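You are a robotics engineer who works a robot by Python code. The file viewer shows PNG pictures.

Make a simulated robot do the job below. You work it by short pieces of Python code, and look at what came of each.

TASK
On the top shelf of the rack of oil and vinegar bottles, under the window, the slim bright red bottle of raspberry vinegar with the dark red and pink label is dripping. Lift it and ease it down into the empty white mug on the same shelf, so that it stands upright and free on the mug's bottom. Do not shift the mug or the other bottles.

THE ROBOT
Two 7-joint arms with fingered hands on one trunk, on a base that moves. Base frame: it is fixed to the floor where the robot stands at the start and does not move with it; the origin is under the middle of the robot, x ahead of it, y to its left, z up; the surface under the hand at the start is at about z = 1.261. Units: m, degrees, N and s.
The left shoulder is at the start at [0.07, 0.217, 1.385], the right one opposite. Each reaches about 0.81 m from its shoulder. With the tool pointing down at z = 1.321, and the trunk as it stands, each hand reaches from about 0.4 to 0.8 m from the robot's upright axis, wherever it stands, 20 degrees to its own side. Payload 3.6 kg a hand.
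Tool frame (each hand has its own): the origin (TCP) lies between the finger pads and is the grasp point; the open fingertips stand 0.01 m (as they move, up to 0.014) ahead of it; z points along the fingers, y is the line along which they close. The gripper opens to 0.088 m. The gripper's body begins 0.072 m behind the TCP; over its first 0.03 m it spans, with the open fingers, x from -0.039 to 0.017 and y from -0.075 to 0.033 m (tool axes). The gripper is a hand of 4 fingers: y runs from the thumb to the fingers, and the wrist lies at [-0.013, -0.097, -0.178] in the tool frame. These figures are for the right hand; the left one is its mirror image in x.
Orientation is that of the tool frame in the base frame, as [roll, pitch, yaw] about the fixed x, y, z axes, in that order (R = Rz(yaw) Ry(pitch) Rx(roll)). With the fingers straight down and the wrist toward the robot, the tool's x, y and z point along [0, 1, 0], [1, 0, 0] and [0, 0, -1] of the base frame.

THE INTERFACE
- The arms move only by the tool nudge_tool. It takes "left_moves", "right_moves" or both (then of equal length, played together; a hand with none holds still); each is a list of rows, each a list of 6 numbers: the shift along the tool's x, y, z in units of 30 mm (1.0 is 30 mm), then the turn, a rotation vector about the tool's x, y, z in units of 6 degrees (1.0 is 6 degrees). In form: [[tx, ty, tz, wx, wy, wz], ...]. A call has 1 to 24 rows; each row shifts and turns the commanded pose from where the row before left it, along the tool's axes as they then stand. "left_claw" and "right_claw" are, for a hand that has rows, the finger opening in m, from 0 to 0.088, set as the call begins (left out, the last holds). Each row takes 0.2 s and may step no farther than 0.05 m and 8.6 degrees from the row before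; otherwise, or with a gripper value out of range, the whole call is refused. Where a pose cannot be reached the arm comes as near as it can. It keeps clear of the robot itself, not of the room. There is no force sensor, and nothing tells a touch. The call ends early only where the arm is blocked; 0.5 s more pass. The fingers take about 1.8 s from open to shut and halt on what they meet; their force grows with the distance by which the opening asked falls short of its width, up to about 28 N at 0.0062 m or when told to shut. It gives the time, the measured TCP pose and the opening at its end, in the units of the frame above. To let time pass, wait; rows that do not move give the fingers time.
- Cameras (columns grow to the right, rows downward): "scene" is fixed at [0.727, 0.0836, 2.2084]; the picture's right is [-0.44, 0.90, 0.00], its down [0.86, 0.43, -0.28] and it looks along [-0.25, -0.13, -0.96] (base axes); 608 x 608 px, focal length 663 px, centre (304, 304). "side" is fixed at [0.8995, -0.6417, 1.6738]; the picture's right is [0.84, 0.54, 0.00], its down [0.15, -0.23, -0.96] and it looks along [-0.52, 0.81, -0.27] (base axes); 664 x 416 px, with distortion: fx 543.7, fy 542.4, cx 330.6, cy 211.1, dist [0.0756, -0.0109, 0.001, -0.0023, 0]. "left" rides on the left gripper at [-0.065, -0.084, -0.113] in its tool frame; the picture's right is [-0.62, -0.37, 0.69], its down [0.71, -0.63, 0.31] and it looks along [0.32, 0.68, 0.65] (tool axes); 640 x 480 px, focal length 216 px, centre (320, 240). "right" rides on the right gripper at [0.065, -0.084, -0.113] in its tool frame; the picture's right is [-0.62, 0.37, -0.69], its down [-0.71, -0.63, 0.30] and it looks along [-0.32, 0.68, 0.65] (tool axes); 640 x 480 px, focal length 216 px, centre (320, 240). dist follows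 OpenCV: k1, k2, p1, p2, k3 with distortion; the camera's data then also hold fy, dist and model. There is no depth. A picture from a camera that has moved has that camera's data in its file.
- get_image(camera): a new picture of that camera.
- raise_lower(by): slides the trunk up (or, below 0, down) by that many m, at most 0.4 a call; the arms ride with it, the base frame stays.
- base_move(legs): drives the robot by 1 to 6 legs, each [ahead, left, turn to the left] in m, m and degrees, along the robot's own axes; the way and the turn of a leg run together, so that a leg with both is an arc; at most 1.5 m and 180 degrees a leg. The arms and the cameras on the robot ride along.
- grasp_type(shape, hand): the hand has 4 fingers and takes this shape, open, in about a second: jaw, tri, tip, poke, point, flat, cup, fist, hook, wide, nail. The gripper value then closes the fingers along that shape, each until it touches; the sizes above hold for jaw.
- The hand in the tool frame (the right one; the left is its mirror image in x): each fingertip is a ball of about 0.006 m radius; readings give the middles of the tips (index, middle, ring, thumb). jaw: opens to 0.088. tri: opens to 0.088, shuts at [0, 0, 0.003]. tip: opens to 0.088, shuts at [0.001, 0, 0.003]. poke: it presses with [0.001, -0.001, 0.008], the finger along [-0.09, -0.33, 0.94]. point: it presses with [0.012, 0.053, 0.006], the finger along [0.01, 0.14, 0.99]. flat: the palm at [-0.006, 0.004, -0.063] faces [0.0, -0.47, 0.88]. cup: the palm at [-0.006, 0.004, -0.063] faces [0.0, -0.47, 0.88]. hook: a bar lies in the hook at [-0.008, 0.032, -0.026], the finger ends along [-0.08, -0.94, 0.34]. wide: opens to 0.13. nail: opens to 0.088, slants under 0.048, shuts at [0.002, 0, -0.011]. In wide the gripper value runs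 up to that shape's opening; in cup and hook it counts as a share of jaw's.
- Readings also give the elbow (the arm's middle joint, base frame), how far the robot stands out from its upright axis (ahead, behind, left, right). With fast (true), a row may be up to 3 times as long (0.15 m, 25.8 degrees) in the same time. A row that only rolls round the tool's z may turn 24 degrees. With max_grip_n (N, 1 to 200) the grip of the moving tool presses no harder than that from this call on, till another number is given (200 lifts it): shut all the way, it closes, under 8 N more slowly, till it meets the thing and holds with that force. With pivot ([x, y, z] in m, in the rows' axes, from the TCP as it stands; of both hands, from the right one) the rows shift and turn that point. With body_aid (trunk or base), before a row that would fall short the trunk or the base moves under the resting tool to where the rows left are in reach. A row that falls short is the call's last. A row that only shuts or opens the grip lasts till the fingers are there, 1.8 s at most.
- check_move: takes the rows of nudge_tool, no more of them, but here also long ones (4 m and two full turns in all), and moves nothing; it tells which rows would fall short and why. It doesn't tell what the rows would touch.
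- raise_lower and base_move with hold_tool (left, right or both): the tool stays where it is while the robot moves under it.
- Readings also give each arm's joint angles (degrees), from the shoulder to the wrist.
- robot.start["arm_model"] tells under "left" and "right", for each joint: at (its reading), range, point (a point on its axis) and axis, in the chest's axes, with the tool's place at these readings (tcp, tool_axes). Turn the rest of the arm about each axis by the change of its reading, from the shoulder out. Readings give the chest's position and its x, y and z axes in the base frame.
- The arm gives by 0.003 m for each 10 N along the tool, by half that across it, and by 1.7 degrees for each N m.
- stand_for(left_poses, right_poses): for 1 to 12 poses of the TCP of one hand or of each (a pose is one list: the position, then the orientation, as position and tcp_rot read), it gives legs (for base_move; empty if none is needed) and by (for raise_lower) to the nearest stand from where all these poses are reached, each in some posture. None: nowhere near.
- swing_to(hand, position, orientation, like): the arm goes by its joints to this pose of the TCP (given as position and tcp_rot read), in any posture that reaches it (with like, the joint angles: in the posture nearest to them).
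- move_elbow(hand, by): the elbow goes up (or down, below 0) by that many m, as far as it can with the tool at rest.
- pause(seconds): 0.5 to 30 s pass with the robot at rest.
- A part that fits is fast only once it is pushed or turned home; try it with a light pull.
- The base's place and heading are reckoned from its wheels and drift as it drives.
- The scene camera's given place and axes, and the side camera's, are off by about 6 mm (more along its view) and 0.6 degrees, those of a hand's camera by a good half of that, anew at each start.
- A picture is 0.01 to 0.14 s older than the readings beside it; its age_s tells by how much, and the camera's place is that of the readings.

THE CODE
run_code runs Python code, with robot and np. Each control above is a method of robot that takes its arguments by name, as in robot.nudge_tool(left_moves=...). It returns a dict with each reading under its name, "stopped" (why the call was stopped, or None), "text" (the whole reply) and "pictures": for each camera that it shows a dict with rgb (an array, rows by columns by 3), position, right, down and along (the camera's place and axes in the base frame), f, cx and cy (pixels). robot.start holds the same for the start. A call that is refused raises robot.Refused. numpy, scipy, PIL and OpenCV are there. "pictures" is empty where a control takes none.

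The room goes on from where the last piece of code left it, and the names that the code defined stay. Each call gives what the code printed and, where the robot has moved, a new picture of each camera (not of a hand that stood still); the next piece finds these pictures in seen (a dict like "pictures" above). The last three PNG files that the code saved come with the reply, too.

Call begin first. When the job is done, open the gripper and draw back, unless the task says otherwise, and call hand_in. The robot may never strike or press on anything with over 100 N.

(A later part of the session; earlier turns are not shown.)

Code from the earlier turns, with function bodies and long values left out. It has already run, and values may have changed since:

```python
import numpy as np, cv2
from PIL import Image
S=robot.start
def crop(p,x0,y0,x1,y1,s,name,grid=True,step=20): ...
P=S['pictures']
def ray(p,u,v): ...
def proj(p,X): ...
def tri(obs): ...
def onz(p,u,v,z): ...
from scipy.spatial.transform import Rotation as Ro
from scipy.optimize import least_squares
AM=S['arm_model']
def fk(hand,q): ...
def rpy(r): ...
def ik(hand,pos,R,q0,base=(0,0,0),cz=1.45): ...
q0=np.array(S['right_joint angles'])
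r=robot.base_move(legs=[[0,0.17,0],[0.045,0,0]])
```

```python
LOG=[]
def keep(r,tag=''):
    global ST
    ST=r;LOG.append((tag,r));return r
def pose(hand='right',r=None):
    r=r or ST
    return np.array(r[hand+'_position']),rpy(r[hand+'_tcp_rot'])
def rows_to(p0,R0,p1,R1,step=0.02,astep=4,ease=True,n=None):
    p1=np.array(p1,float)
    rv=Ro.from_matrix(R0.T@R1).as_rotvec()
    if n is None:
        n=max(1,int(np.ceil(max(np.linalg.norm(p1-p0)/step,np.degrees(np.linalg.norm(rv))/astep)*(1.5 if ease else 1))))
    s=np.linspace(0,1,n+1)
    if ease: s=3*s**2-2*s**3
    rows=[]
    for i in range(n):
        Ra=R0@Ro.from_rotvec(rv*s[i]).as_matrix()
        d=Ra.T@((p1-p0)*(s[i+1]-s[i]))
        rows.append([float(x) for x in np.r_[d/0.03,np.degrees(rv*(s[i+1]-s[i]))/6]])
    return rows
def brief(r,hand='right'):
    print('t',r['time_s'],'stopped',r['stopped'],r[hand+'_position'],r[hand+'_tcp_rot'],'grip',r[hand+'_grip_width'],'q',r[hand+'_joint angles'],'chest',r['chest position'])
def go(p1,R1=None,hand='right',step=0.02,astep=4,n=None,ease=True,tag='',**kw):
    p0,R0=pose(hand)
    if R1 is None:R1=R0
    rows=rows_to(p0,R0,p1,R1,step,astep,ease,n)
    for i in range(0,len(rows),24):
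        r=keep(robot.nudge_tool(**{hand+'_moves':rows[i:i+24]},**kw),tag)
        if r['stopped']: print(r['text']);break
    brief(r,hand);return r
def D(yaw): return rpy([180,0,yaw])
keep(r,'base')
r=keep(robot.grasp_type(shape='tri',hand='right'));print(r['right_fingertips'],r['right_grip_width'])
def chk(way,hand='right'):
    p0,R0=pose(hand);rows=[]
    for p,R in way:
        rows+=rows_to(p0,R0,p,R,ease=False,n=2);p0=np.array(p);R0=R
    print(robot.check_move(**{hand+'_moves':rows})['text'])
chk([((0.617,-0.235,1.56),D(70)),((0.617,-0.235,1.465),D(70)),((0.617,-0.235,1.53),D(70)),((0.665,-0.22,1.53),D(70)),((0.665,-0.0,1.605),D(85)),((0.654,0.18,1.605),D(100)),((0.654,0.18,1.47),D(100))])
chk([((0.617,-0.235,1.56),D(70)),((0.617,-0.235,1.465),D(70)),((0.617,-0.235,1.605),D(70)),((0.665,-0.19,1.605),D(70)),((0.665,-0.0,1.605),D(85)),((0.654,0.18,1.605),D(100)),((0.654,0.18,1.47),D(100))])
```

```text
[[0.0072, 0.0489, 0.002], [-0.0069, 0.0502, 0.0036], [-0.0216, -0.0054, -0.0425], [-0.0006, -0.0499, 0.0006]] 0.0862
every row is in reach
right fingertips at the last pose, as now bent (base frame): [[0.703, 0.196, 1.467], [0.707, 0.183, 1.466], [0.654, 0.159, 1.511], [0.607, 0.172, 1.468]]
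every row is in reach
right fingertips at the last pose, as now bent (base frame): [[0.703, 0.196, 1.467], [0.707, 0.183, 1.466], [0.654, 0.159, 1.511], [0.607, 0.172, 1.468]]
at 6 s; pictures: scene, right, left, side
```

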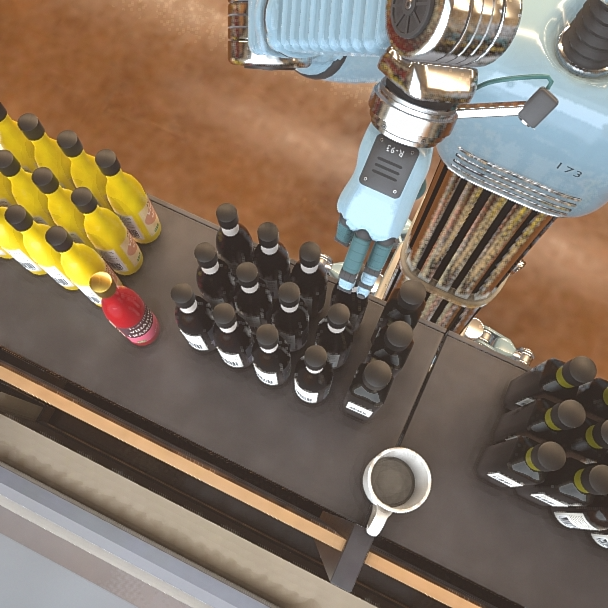

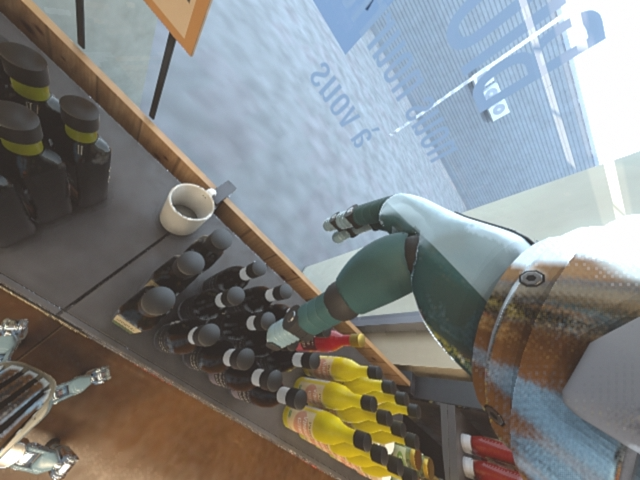

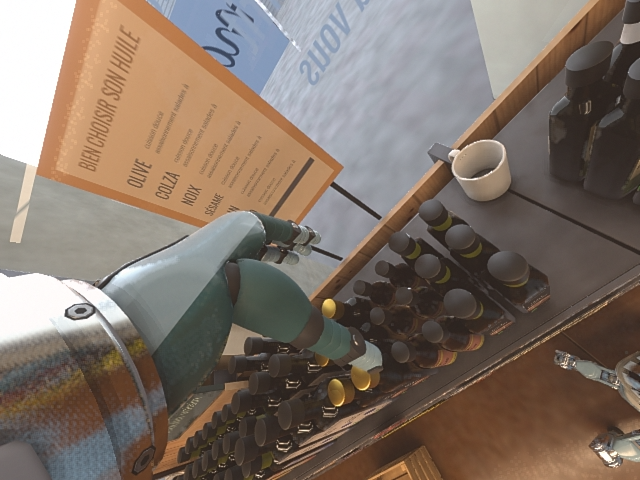

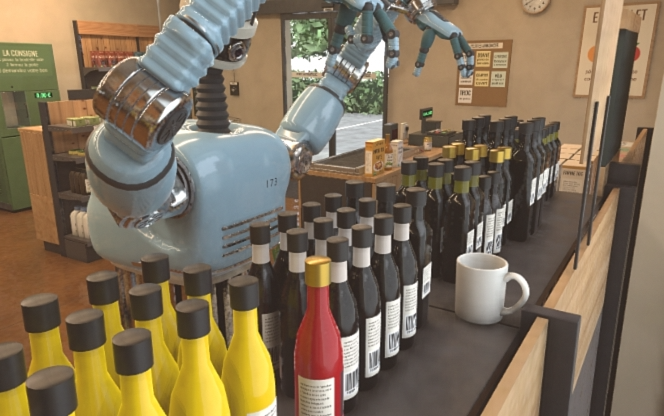

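```python
print('sign corner',tri([(seen['left'],342,166),(seen['right'],190,53)]))
r=go((0.654,0.18,1.60),D(100),tag='mug_hi');print(r['pictures'].keys())
def snap(tag,cams=('scene','side','right','left')):
    out={}
    for c in cams:
        g=robot.get_image(camera=c);out[c]=g['pictures'][c]
    out['st']=g if 'right_position' in g else ST
    SN[tag]=out;return out
SN={}
s=snap('mug_hi');print(s['st'].keys())
r=go((0.654,0.18,1.54),D(100),tag='mug_lo')
s=snap('mug_lo')
```

```text
sign corner (array([0.7547, 0.3439, 1.5057]), [0.0046, 0.0046])
t 10.1 stopped None [0.6553, 0.1817, 1.6006] [-179.9, 0.1, 99.8] grip 0.0862 q [123.7, -3.3, -80.5, 31.0, -95.1, 89.3, -153.9] chest [0.0434, 0.1688, 1.4443]
dict_keys([])
dict_keys(['stopped', 'text', 'time_s', 'left_position', 'left_tcp_rot', 'left_grip_width', 'left_shape', 'left_fingertips', 'left_joint angles', 'left_elbow', 'right_position', 'right_tcp_rot', 'right_grip_width', 'right_shape', 'right_fingertips', 'right_joint angles', 'right_elbow', "right joints allow a turn about the tool's z of", 'trunk travel left (down, up)', 'robot x, y, heading', 'stands out', 'chest position', 'chest axes', 'pictures'])
t 11.6 stopped None [0.6547, 0.178, 1.5381] [179.9, 0.3, 100.3] grip 0.0862 q [117.2, 8.9, -82.6, 55.4, -97.0, 85.3, -142.4] chest [0.0434, 0.1684, 1.4443]
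at 12 s; pictures: scene, right, side
```

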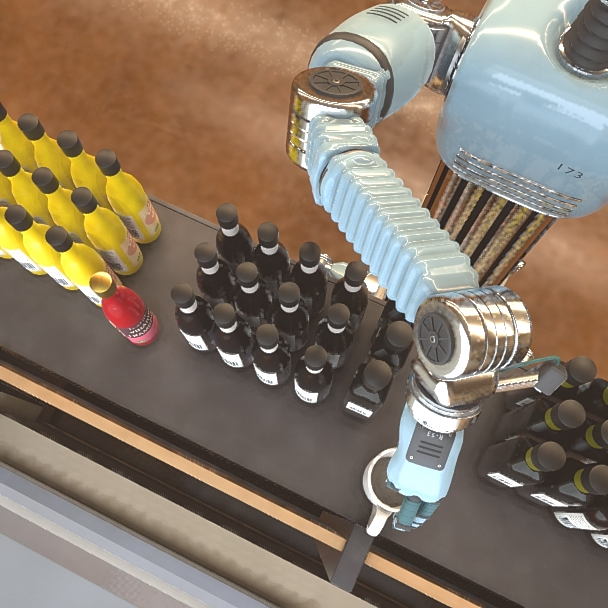

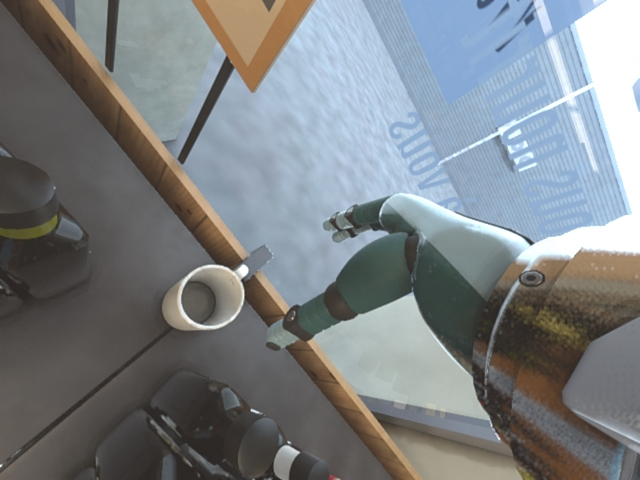

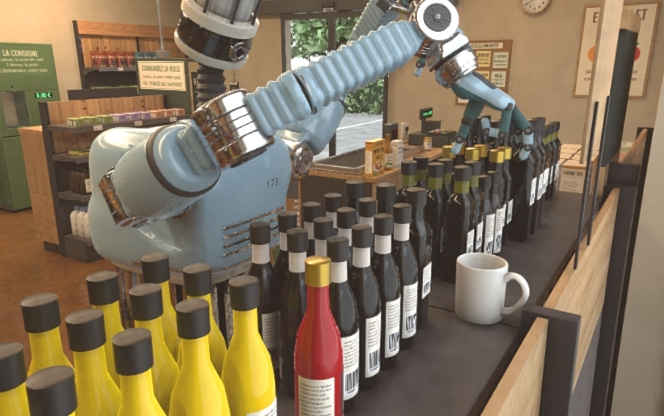

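```python
print(SN['mug_lo']['st']['text'])
def tips(st,hand='right'):
    p,R=pose(hand,st);return p+np.array(st[hand+'_fingertips'])@R.T
def circ(c,r,n=40):
    a=np.linspace(0,2*np.pi,n,endpoint=False);return np.array(c)+np.c_[r*np.cos(a),r*np.sin(a),0*a]
def view(p,cen,w,s,pts=None,pts2=None,h=None):
    h=h or w
    x0=int(round(cen[0]))-w//2;y0=int(round(cen[1]))-h//2
    a=np.array(Image.fromarray(np.asarray(p['rgb']).astype(np.uint8)).crop((x0,y0,x0+w,y0+h)).resize((w*s,h*s),Image.BICUBIC)).copy()
    for x in range((x0//10+1)*10,x0+w,10):
        X=int((x-x0+0.5)*s); cv2.line(a,(X,0),(X,8),(0,255,0),1)
        if x%20==0:cv2.putText(a,str(x),(X-12,22),cv2.FONT_HERSHEY_SIMPLEX,0.4,(0,255,0),1)
    for y in range((y0//10+1)*10,y0+h,10):
        Y=int((y-y0+0.5)*s); cv2.line(a,(0,Y),(8,Y),(0,255,0),1)
        if y%20==0:cv2.putText(a,str(y),(12,Y+4),cv2.FONT_HERSHEY_SIMPLEX,0.4,(0,255,0),1)
    for Q,col in ((pts,(255,0,255)),(pts2,(0,255,0))):
        if Q is not None:
            for u,v in proj(p,Q): cv2.circle(a,(int((u-x0+0.5)*s),int((v-y0+0.5)*s)),2,col,-1)
    return a
def save(name,*ims): Image.fromarray(np.hstack(ims)).save(name)
s=SN['mug_lo'];T=tips(s['st'])
M=np.array([0.654,0.18,1.357]);mp=np.vstack([circ(M,0.0405)])
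save('a.png',view(s['scene'],(400,495),110,7,T,mp),view(s['side'],(490,140),110,7,T,mp))
save('b.png',view(s['right'],(205,295),110,7,T,mp),view(s['right'],(310,280),154,5,T,mp))
h=SN['mug_hi']
save('c.png',view(h['right'],proj(h['right'],M)[0],110,7,None,mp),view(s['left'],proj(s['left'],M)[0],110,7,None,mp))
```

```text
time_s: 11.6
left_position: [0.4806, 0.4048, 1.6446]
left_tcp_rot: [180.0, 0.0, 90.3]
left_grip_width: 0.0876
left_shape: jaw
left_fingertips: [[-0.0044, 0.0488, 0.0021], [0.0086, 0.0508, 0.0026], [0.0229, 0.0501, 0.0001], [-0.0001, -0.0505, 0.0007]]
left_joint angles: [-8.6, 133.0, 53.1, 90.2, 118.5, -88.7, 33.3]
left_elbow: [0.1585, 0.57, 1.6464]
right_position: [0.6547, 0.178, 1.5381]
right_tcp_rot: [179.9, 0.3, 100.3]
right_grip_width: 0.0862
right_shape: tri
right_fingertips: [[0.0072, 0.0489, 0.002], [-0.0069, 0.0502, 0.0036], [-0.0204, -0.0057, -0.0463], [-0.0006, -0.0499, 0.0006]]
right_joint angles: [117.2, 8.9, -82.6, 55.4, -97.0, 85.3, -142.4]
right_elbow: [0.3571, -0.0628, 1.5748]
right joints allow a turn about the tool's z of: [40.0, -20.0]
trunk travel left (down, up): [-0.935, 0.005]
robot x, y, heading: [0.0405, 0.1666, -0.1]
stands out: [0.676, 0.316, 0.482, 0.372]
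chest position: [0.0434, 0.1684, 1.4443]
chest axes: [[1.0, 0.0021, -0.0001], [-0.0021, 1.0, -0.0002], [0.0001, 0.0002, 1.0]]
at 12 s; pictures: a.png, b.png, c.png
```

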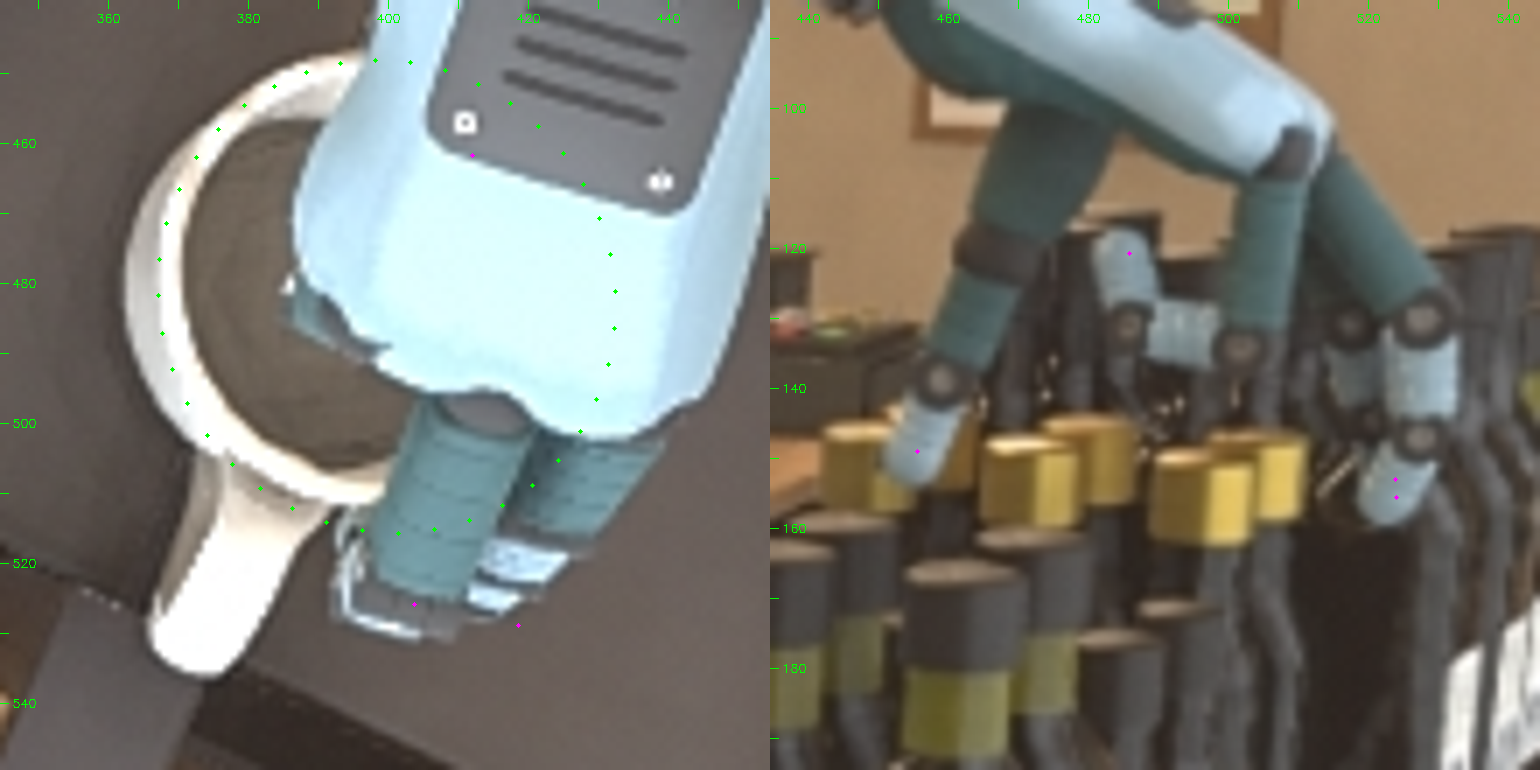

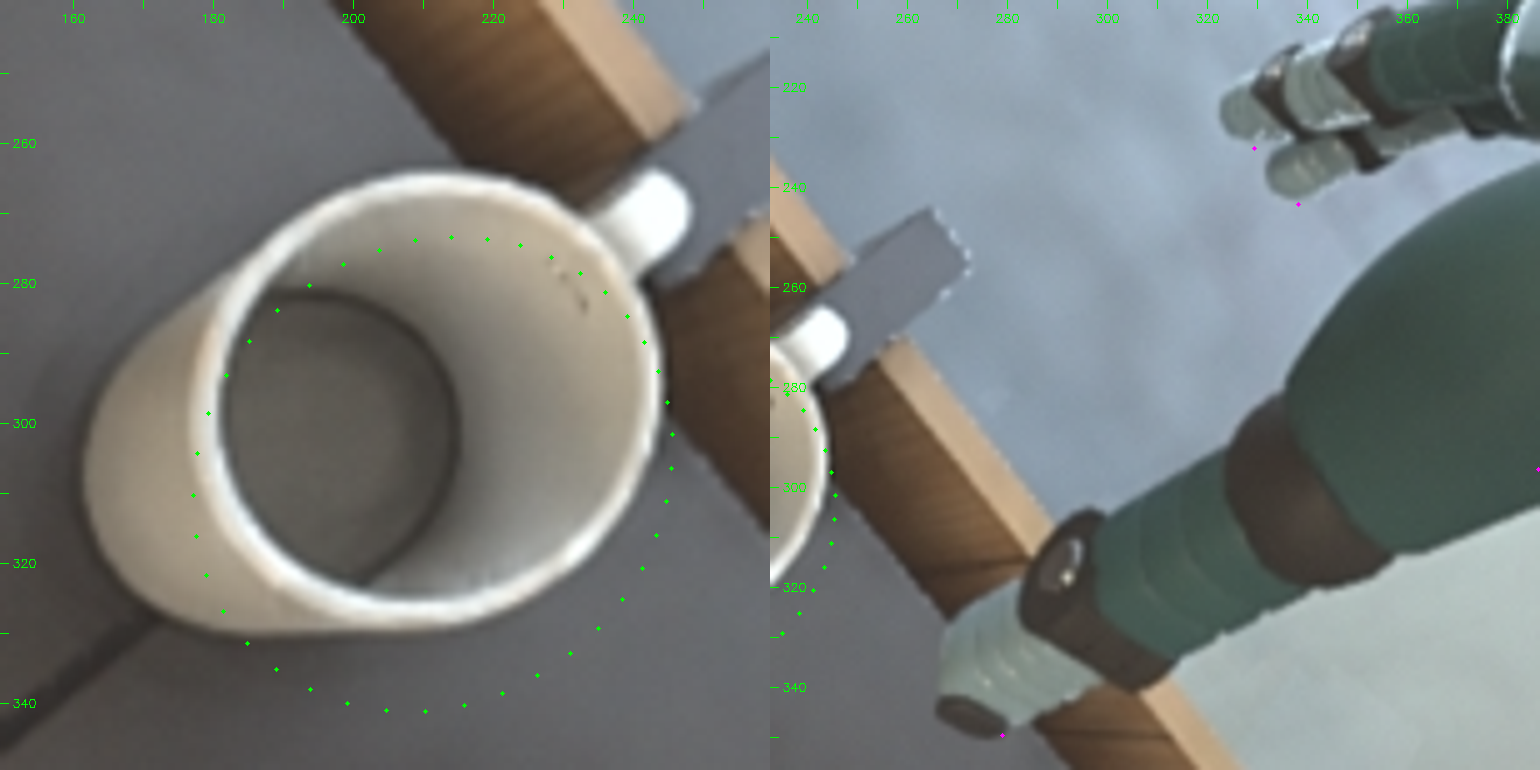

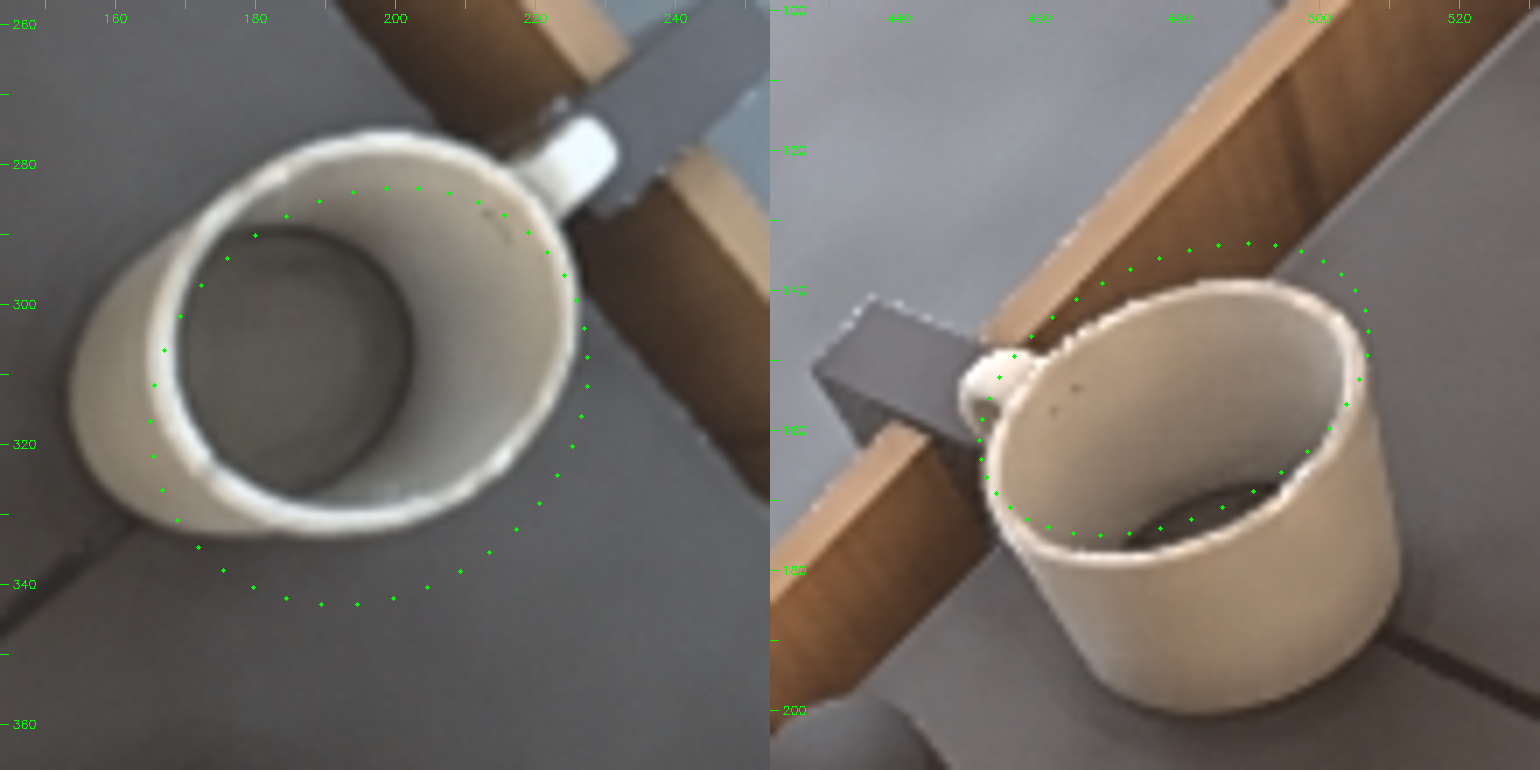

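```python
r=go((0.665,0.05,1.56),D(90));s=snap('l1')
r=go((0.665,-0.10,1.56),D(78));s=snap('l2')
r=go((0.617,-0.232,1.58),D(70));s=snap('b_hi')
r=go((0.617,-0.232,1.525),D(70));s=snap('b_lo')
C=np.array([0.617,-0.2324,1.4853]);cp=circ(C,0.0123,16);T=tips(s['st'])
save('a.png',view(s['scene'],(100,275),110,7,T,cp),view(s['side'],(317,230),154,5,T,cp))
save('b.png',view(s['right'],(290,280),200,5,T,cp))
```

```text
t 14.1 stopped None [0.6658, 0.0521, 1.5612] [180.0, -0.3, 90.1] grip 0.0862 q [119.0, 23.9, -83.2, 61.4, -98.0, 89.4, -142.7] chest [0.0437, 0.1676, 1.4457]
t 16.7 stopped None [0.6633, -0.102, 1.5564] [-179.8, -0.2, 77.9] grip 0.0862 q [119.7, 39.6, -84.7, 64.6, -101.5, 91.7, -145.3] chest [0.0437, 0.1676, 1.4457]
t 19.3 stopped None [0.6179, -0.2305, 1.5823] [179.9, 0.1, 70.2] grip 0.0862 q [125.4, 52.3, -86.2, 64.6, -103.4, 95.8, -152.5] chest [0.0426, 0.1681, 1.4462]
t 20.7 stopped None [0.6148, -0.2328, 1.5257] [179.7, 0.2, 69.7] grip 0.0862 q [120.2, 60.5, -86.9, 77.3, -104.0, 91.5, -146.7] chest [0.0426, 0.168, 1.4462]
at 21 s; pictures: scene, right, side, a.png, b.png
```

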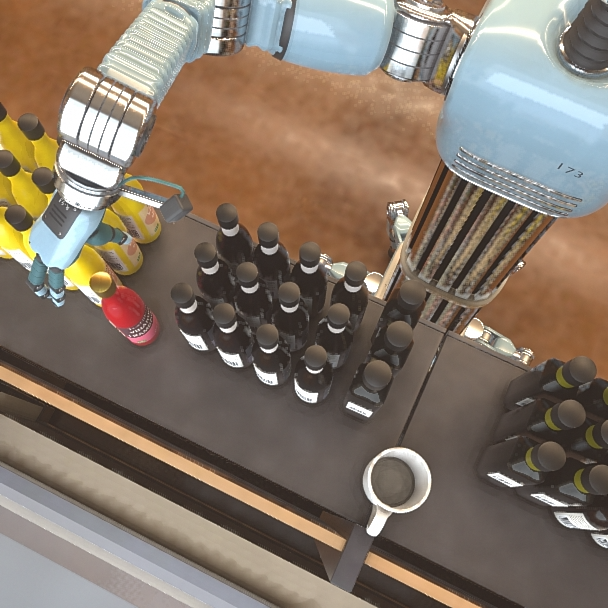

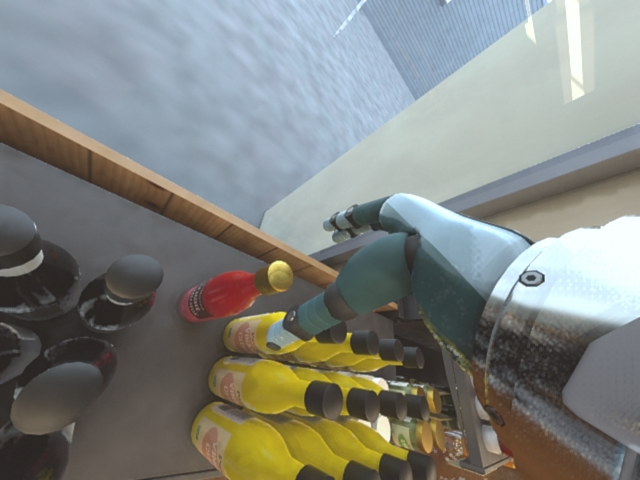

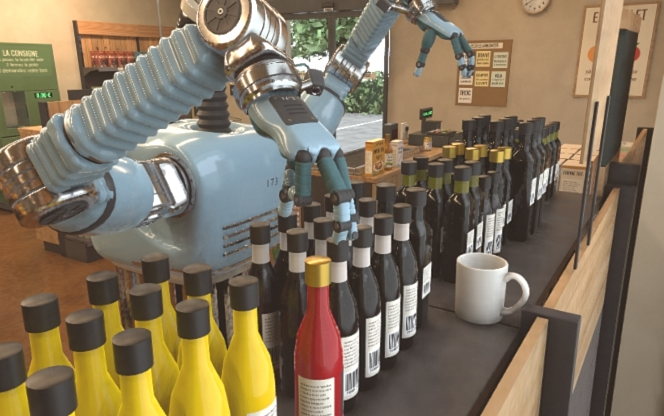

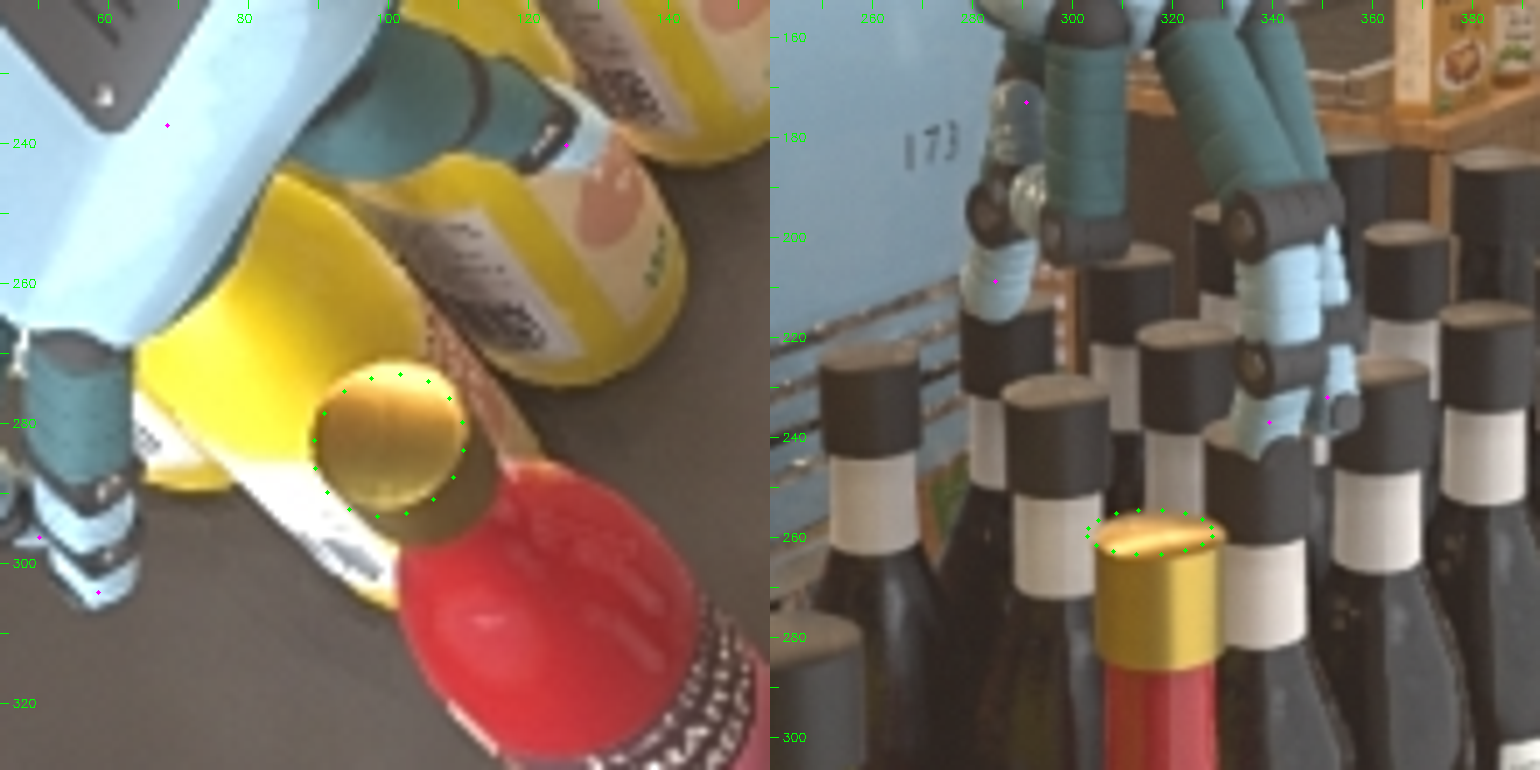

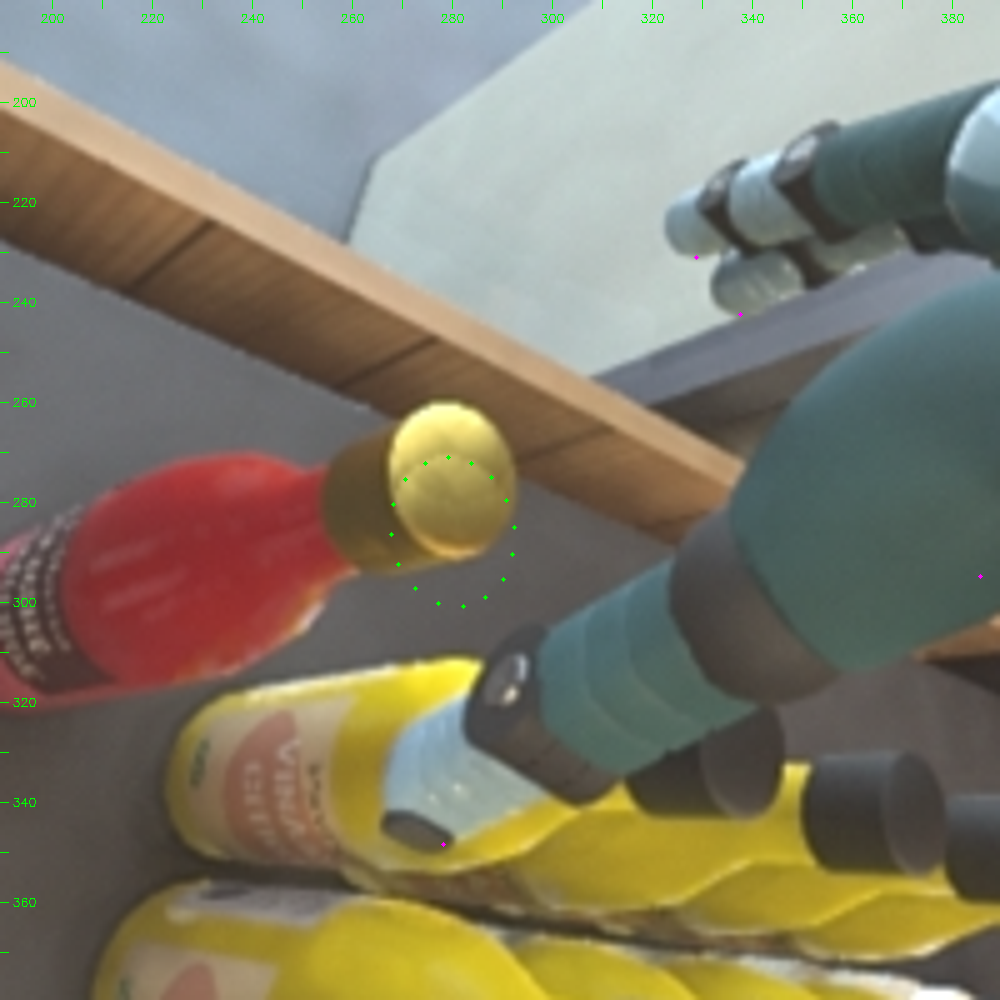

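```python
K1=np.array([0.5855,-0.1456,1.476])
ims=[]
for t in ['l1','l2','b_hi']:
    p=SN[t]['right'];c=proj(p,C)[0];print(t,c);ims.append(view(p,c,70,7,None,np.array([C])))
save('a.png',*ims)
ims=[]
for t in ['l1','l2','b_hi']:
    p=SN[t]['scene'];T=tips(SN[t]['st']);c=proj(p,T[[0,1,3]]).mean(0);print(t,proj(p,T));ims.append(view(p,c,104,5,T))
save('b.png',*ims)
ims=[]
for t in ['l1','l2','b_hi']:
    p=SN[t]['side'];T=tips(SN[t]['st']);c=proj(p,T[[0,1,3]]).mean(0);print(t,proj(p,T));ims.append(view(p,c,104,5,T))
save('c.png',*ims)
```

```text
l1 [404.46924032 474.48462325]
l2 [341.79181648 388.40814214]
b_hi [248.51310201 298.63255483]
l1 [[286.90943824 476.37513509]
 [273.12624683 470.92813256]
 [285.24313842 404.56004028]
 [324.89900061 379.88479677]]
l2 [[139.21018487 398.0326777 ]
 [128.2407382  390.4680781 ]
 [144.36023786 326.98919121]
 [198.81267296 317.29545287]]
b_hi [[ 39.03575872 291.98544473]
 [ 29.98454812 283.60320019]
 [ 47.99517273 218.58889233]
 [111.2287818  222.61826146]]
l1 [[508.62950644 150.93802675]
 [506.37448641 153.93596968]
 [461.68345256 112.29396545]
 [432.80864027 144.46281689]]
l2 [[460.90276635 177.73610755]
 [454.29853362 181.60381776]
 [403.93989683 128.64600361]
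 [382.24220375 164.48797584]]
b_hi [[356.48560993 169.9201367 ]
 [344.72164234 173.95838338]
 [293.90373964 110.58590462]
 [286.82213458 153.99083553]]
at 21 s; pictures: a.png, b.png, c.png
```

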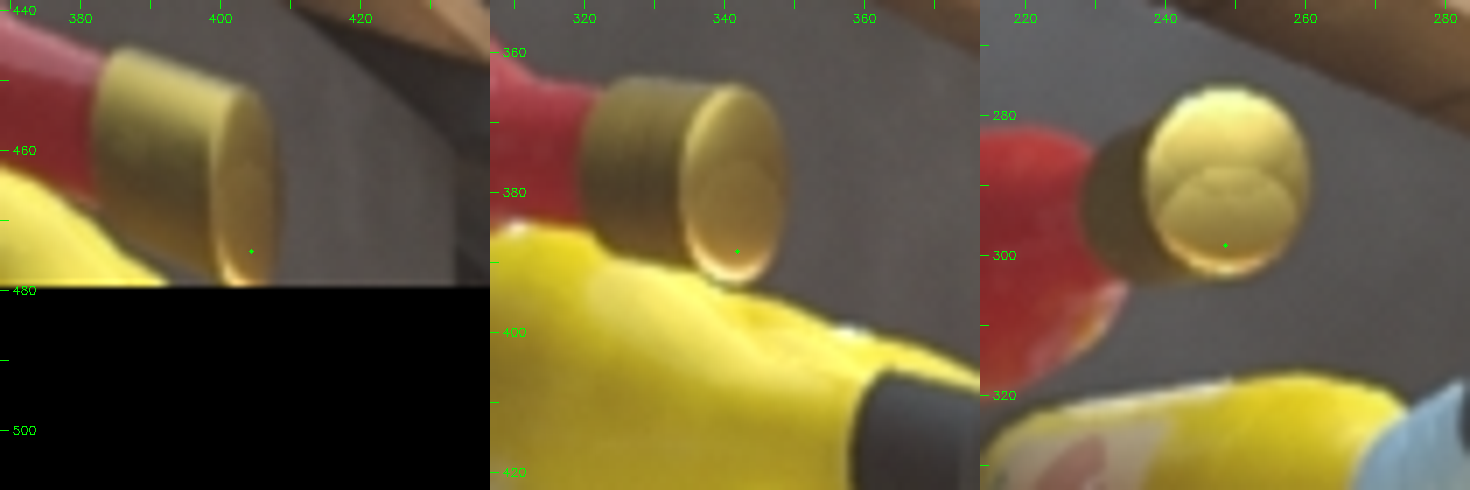

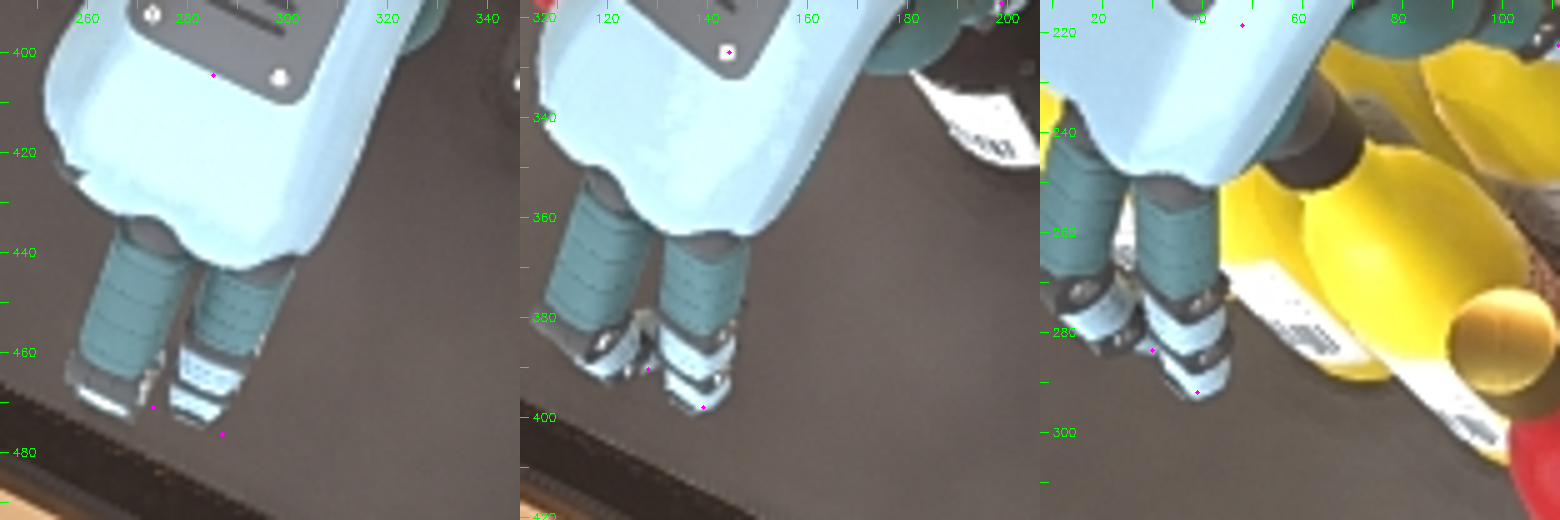

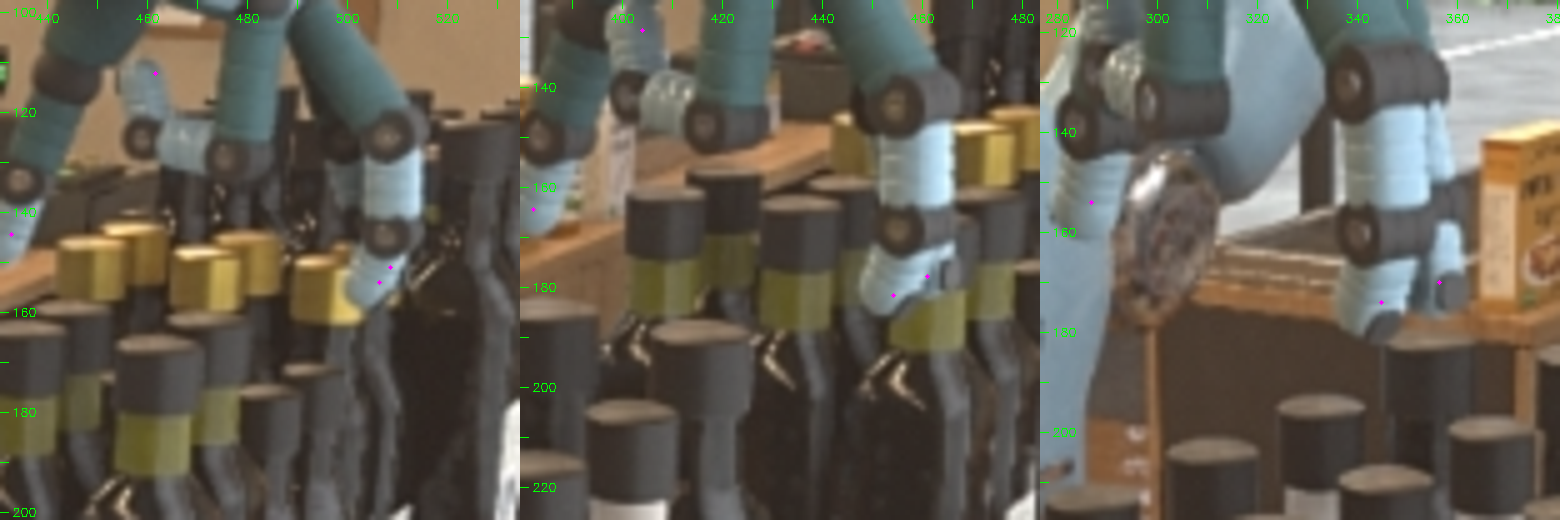

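```python
def corr(p,x):
    # x: 3 shift (camera axes) + 3 rotvec
    Rm=np.array([p['right'],p['down'],p['along']]).T
    U,_,Vt=np.linalg.svd(Rm);Rm=U@Vt
    q=dict(p);q['position']=np.array(p['position'])+Rm@x[:3]
    Rn=Rm@Ro.from_rotvec(x[3:]).as_matrix();q['right'],q['down'],q['along']=Rn.T
    return q
CAMS=['scene','side','right','left']
tipobs=[('mug_lo','side',3,454.8,149.5),('mug_lo','side',1,522.5,155.5),('mug_lo','side',2,484.5,121),('b_lo','side',3,284.3,210.5),('b_lo','side',1,337.5,238.5),
('l1','side',1,504,155),('l1','side',2,458.5,113.3),('l2','side',1,452.5,180.5),('b_hi','side',1,342,175.5),('b_hi','side',0,355.5,170.5),
('b_lo','scene',0,58.5,301.5),('b_lo','scene',3,126.5,238),('l2','scene',0,138,393.5),('b_hi','scene',0,38.8,288)]
for t in ['b_lo','mug_lo','l2']: tipobs+=[(t,'right',0,328.5,224.8),(t,'right',1,338,236.5),(t,'right',3,277.5,338.5)]
screw=[('mug_lo',439,465.5),('l1',298.5,405),('l2',144,327),('b_lo',60,233)]
mugobs=[('b_lo','scene',367.2,431,446.5,512.5),('b_lo','side',455.7,507.7,252,270.7),('mug_lo','right',176.5,244.3,264,329.3),('mug_hi','right',164.3,226,275,333.3),('mug_lo','left',452,506.7,138.3,179.3)]
capobs=[('b_lo','scene',89,111,271,291.7),('b_lo','side',304.5,330.5,255.3,264),('b_lo','right',267.5,292.8,260,291.3),('b_hi','right',237,260.5,276,303.3),('l2','right',333.5,349,364.7,393.3)]
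def bbox(p,c,r):
    u=proj(p,circ(c,r,90));return np.array([u[:,0].min(),u[:,0].max(),u[:,1].min(),u[:,1].max()])
def res(x,show=False):
    off={c:x[6*i:6*i+6] for i,c in enumerate(CAMS)}
    cap=x[24:28];mug=x[28:32];sc=x[32:35];out=[]
    for t,c,i,u,v in tipobs:
        e=proj(corr(SN[t][c],off[c]),tips(SN[t]['st'])[i])[0]-[u,v];out+=list(e/1.5)
        if show:print(t,c,i,e.round(1))
    for t,u,v in screw:
        p,R=pose('right',SN[t]['st']);e=proj(corr(SN[t]['scene'],off['scene']),p+R@sc)[0]-[u,v];out+=list(e/1.2)
        if show:print('screw',t,e.round(1))
    for obs,o in((mugobs,mug),(capobs,cap)):
        for t,c,*b in obs:
            e=bbox(corr(SN[t][c],off[c]),o[:3],o[3])-b;out+=list(e/(0.7 if c in('scene','side') else 1.3))
            if show:print('circ',t,c,e.round(1))
    for c in CAMS:
        sg=(0.007,0.6) if c in('scene','side') else (0.004,0.4)
        out+=list(off[c][:3]/sg[0])+list(off[c][3:]/np.radians(sg[1]))
    out+=list((sc-[0.0,0.0,-0.1])/0.05)
    return np.array(out)
x0=np.r_[np.zeros(24),C,0.0123,M,0.0405,0,0,-0.1]
sol=least_squares(res,x0,x_scale=0.001);x=sol.x;res(x,True)
cov=np.linalg.inv(sol.jac.T@sol.jac);sd=np.sqrt(np.diag(cov))
OFF={c:x[6*i:6*i+6] for i,c in enumerate(CAMS)}
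for c in CAMS:print(c,(OFF[c][:3]*1000).round(1),np.degrees(OFF[c][3:]).round(2))
print('cap',x[24:28].round(4),sd[24:28].round(4),'mug',x[28:32].round(4),sd[28:32].round(4),x[32:35])
CAP=x[24:27].copy();MUG=x[28:31].copy();RM=x[31];RC=x[27]
def cc(s,c): return corr(s[c],OFF[c])
s=SN['b_lo'];print(onz(cc(s,'scene'),141.5,328,1.261),onz(cc(s,'scene'),389.5,481,1.267))
```

```text
mug_lo side 3 [-0.6 -0.1]
mug_lo side 1 [-0.2 -0.1]
mug_lo side 2 [-0.4  0. ]
b_lo side 3 [-0.4 -0.2]
b_lo side 1 [ 0.9 -0.5]
l1 side 1 [ 0.4 -1. ]
l1 side 2 [ 1.1 -0.4]
l2 side 1 [-0.1  1.6]
b_hi side 1 [ 1.1 -0.1]
b_hi side 0 [-0.7  0.8]
b_lo scene 0 [ 0.5 -1.2]
b_lo scene 3 [-1.5 -0.6]
l2 scene 0 [ 0.3 -0.7]
b_hi scene 0 [0.9 0.1]
b_lo right 0 [ 0.6 -0.7]
b_lo right 1 [-0.1 -0.9]
b_lo right 3 [ 0.8 -0.7]
mug_lo right 0 [1.3 0.5]
mug_lo right 1 [0.5 0.2]
mug_lo right 3 [1.7 0.5]
l2 right 0 [-1.3  0.6]
l2 right 1 [-2.   0.2]
l2 right 3 [-1.3 -0.3]
screw mug_lo [-0.6 -0.7]
screw l1 [0.9 1.7]
screw l2 [-0.5 -0.3]
screw b_lo [ 0.3 -0.7]
circ b_lo scene [ 0.   0.2 -0.   0.1]
circ b_lo side [ 0.1 -0.1  0.5 -0.3]
circ mug_lo right [-0.1 -0.2  0.4  0.9]
circ mug_hi right [ 0.3  0.4  0.1 -0.3]
circ mug_lo left [-0.3 -0.2 -0.2 -0.2]
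circ b_lo scene [-0.2 -0.1  0.1  0.4]
circ b_lo side [-0.2 -0.1 -0.4  0.2]
circ b_lo right [-0.3  0.1  0.3 -0.5]
circ b_hi right [-0.6 -0.2  0.7 -0.7]
circ l2 right [-0.1  0.1  0.8  0.1]
scene [ 3.6  1.9 -9.4] [-0.15 -0.04 -0.1 ]
side [ 1.5 -0.6 -3. ] [ 0.07 -0.05  0.42]
right [ 0.2  4.4 -0.3] [-0.48 -0.15 -0.21]
left [-2.4 -2.4  0.8] [ 0.14 -0.2  -0.18]
cap [ 0.6191 -0.2311  1.4859  0.0128] [0.0006 0.0007 0.0008 0.0002] mug [0.6553 0.1852 1.3566 0.0401] [0.0011 0.0012 0.0016 0.0003] [ 0.00066216 -0.00075744 -0.09721104]
[ 0.6197 -0.236   1.261 ] [0.6559 0.1842 1.267 ]
at 21 s; pictures: none, as the robot has not moved
```

```python
def bot(c,rb=0.025,zb=-0.225,R=np.eye(3),n=24):
    Q=np.vstack([circ([0,0,0],RC,12),circ([0,0,-0.021],RC,12),circ([0,0,-0.10],rb,n),circ([0,0,zb],rb,n)])
    return np.array(c)+Q@R.T
B=bot(CAP)
s=SN['b_lo']
save('a.png',view(cc(s,'scene'),(122,308),96,8,None,B),view(cc(s,'side'),(317,330),192,4,None,B))
save('b.png',view(cc(s,'right'),(232,290),128,6,None,B),view(cc(SN['l2'],'right'),(280,360),192,4,None,B))
Q=np.vstack([circ(MUG,0.036),circ([*MUG[:2],1.261],0.040)]);Q2=circ([*MUG[:2],1.268],0.035)
save('c.png',view(cc(s,'scene'),(398,480),86,6,Q2,Q),view(cc(SN['mug_lo'],'right'),(203,297),86,6,Q2,Q),view(cc(s,'side'),(486,288),86,6,None,Q))
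```

```text
at 21 s; pictures: a.png, b.png, c.png
```

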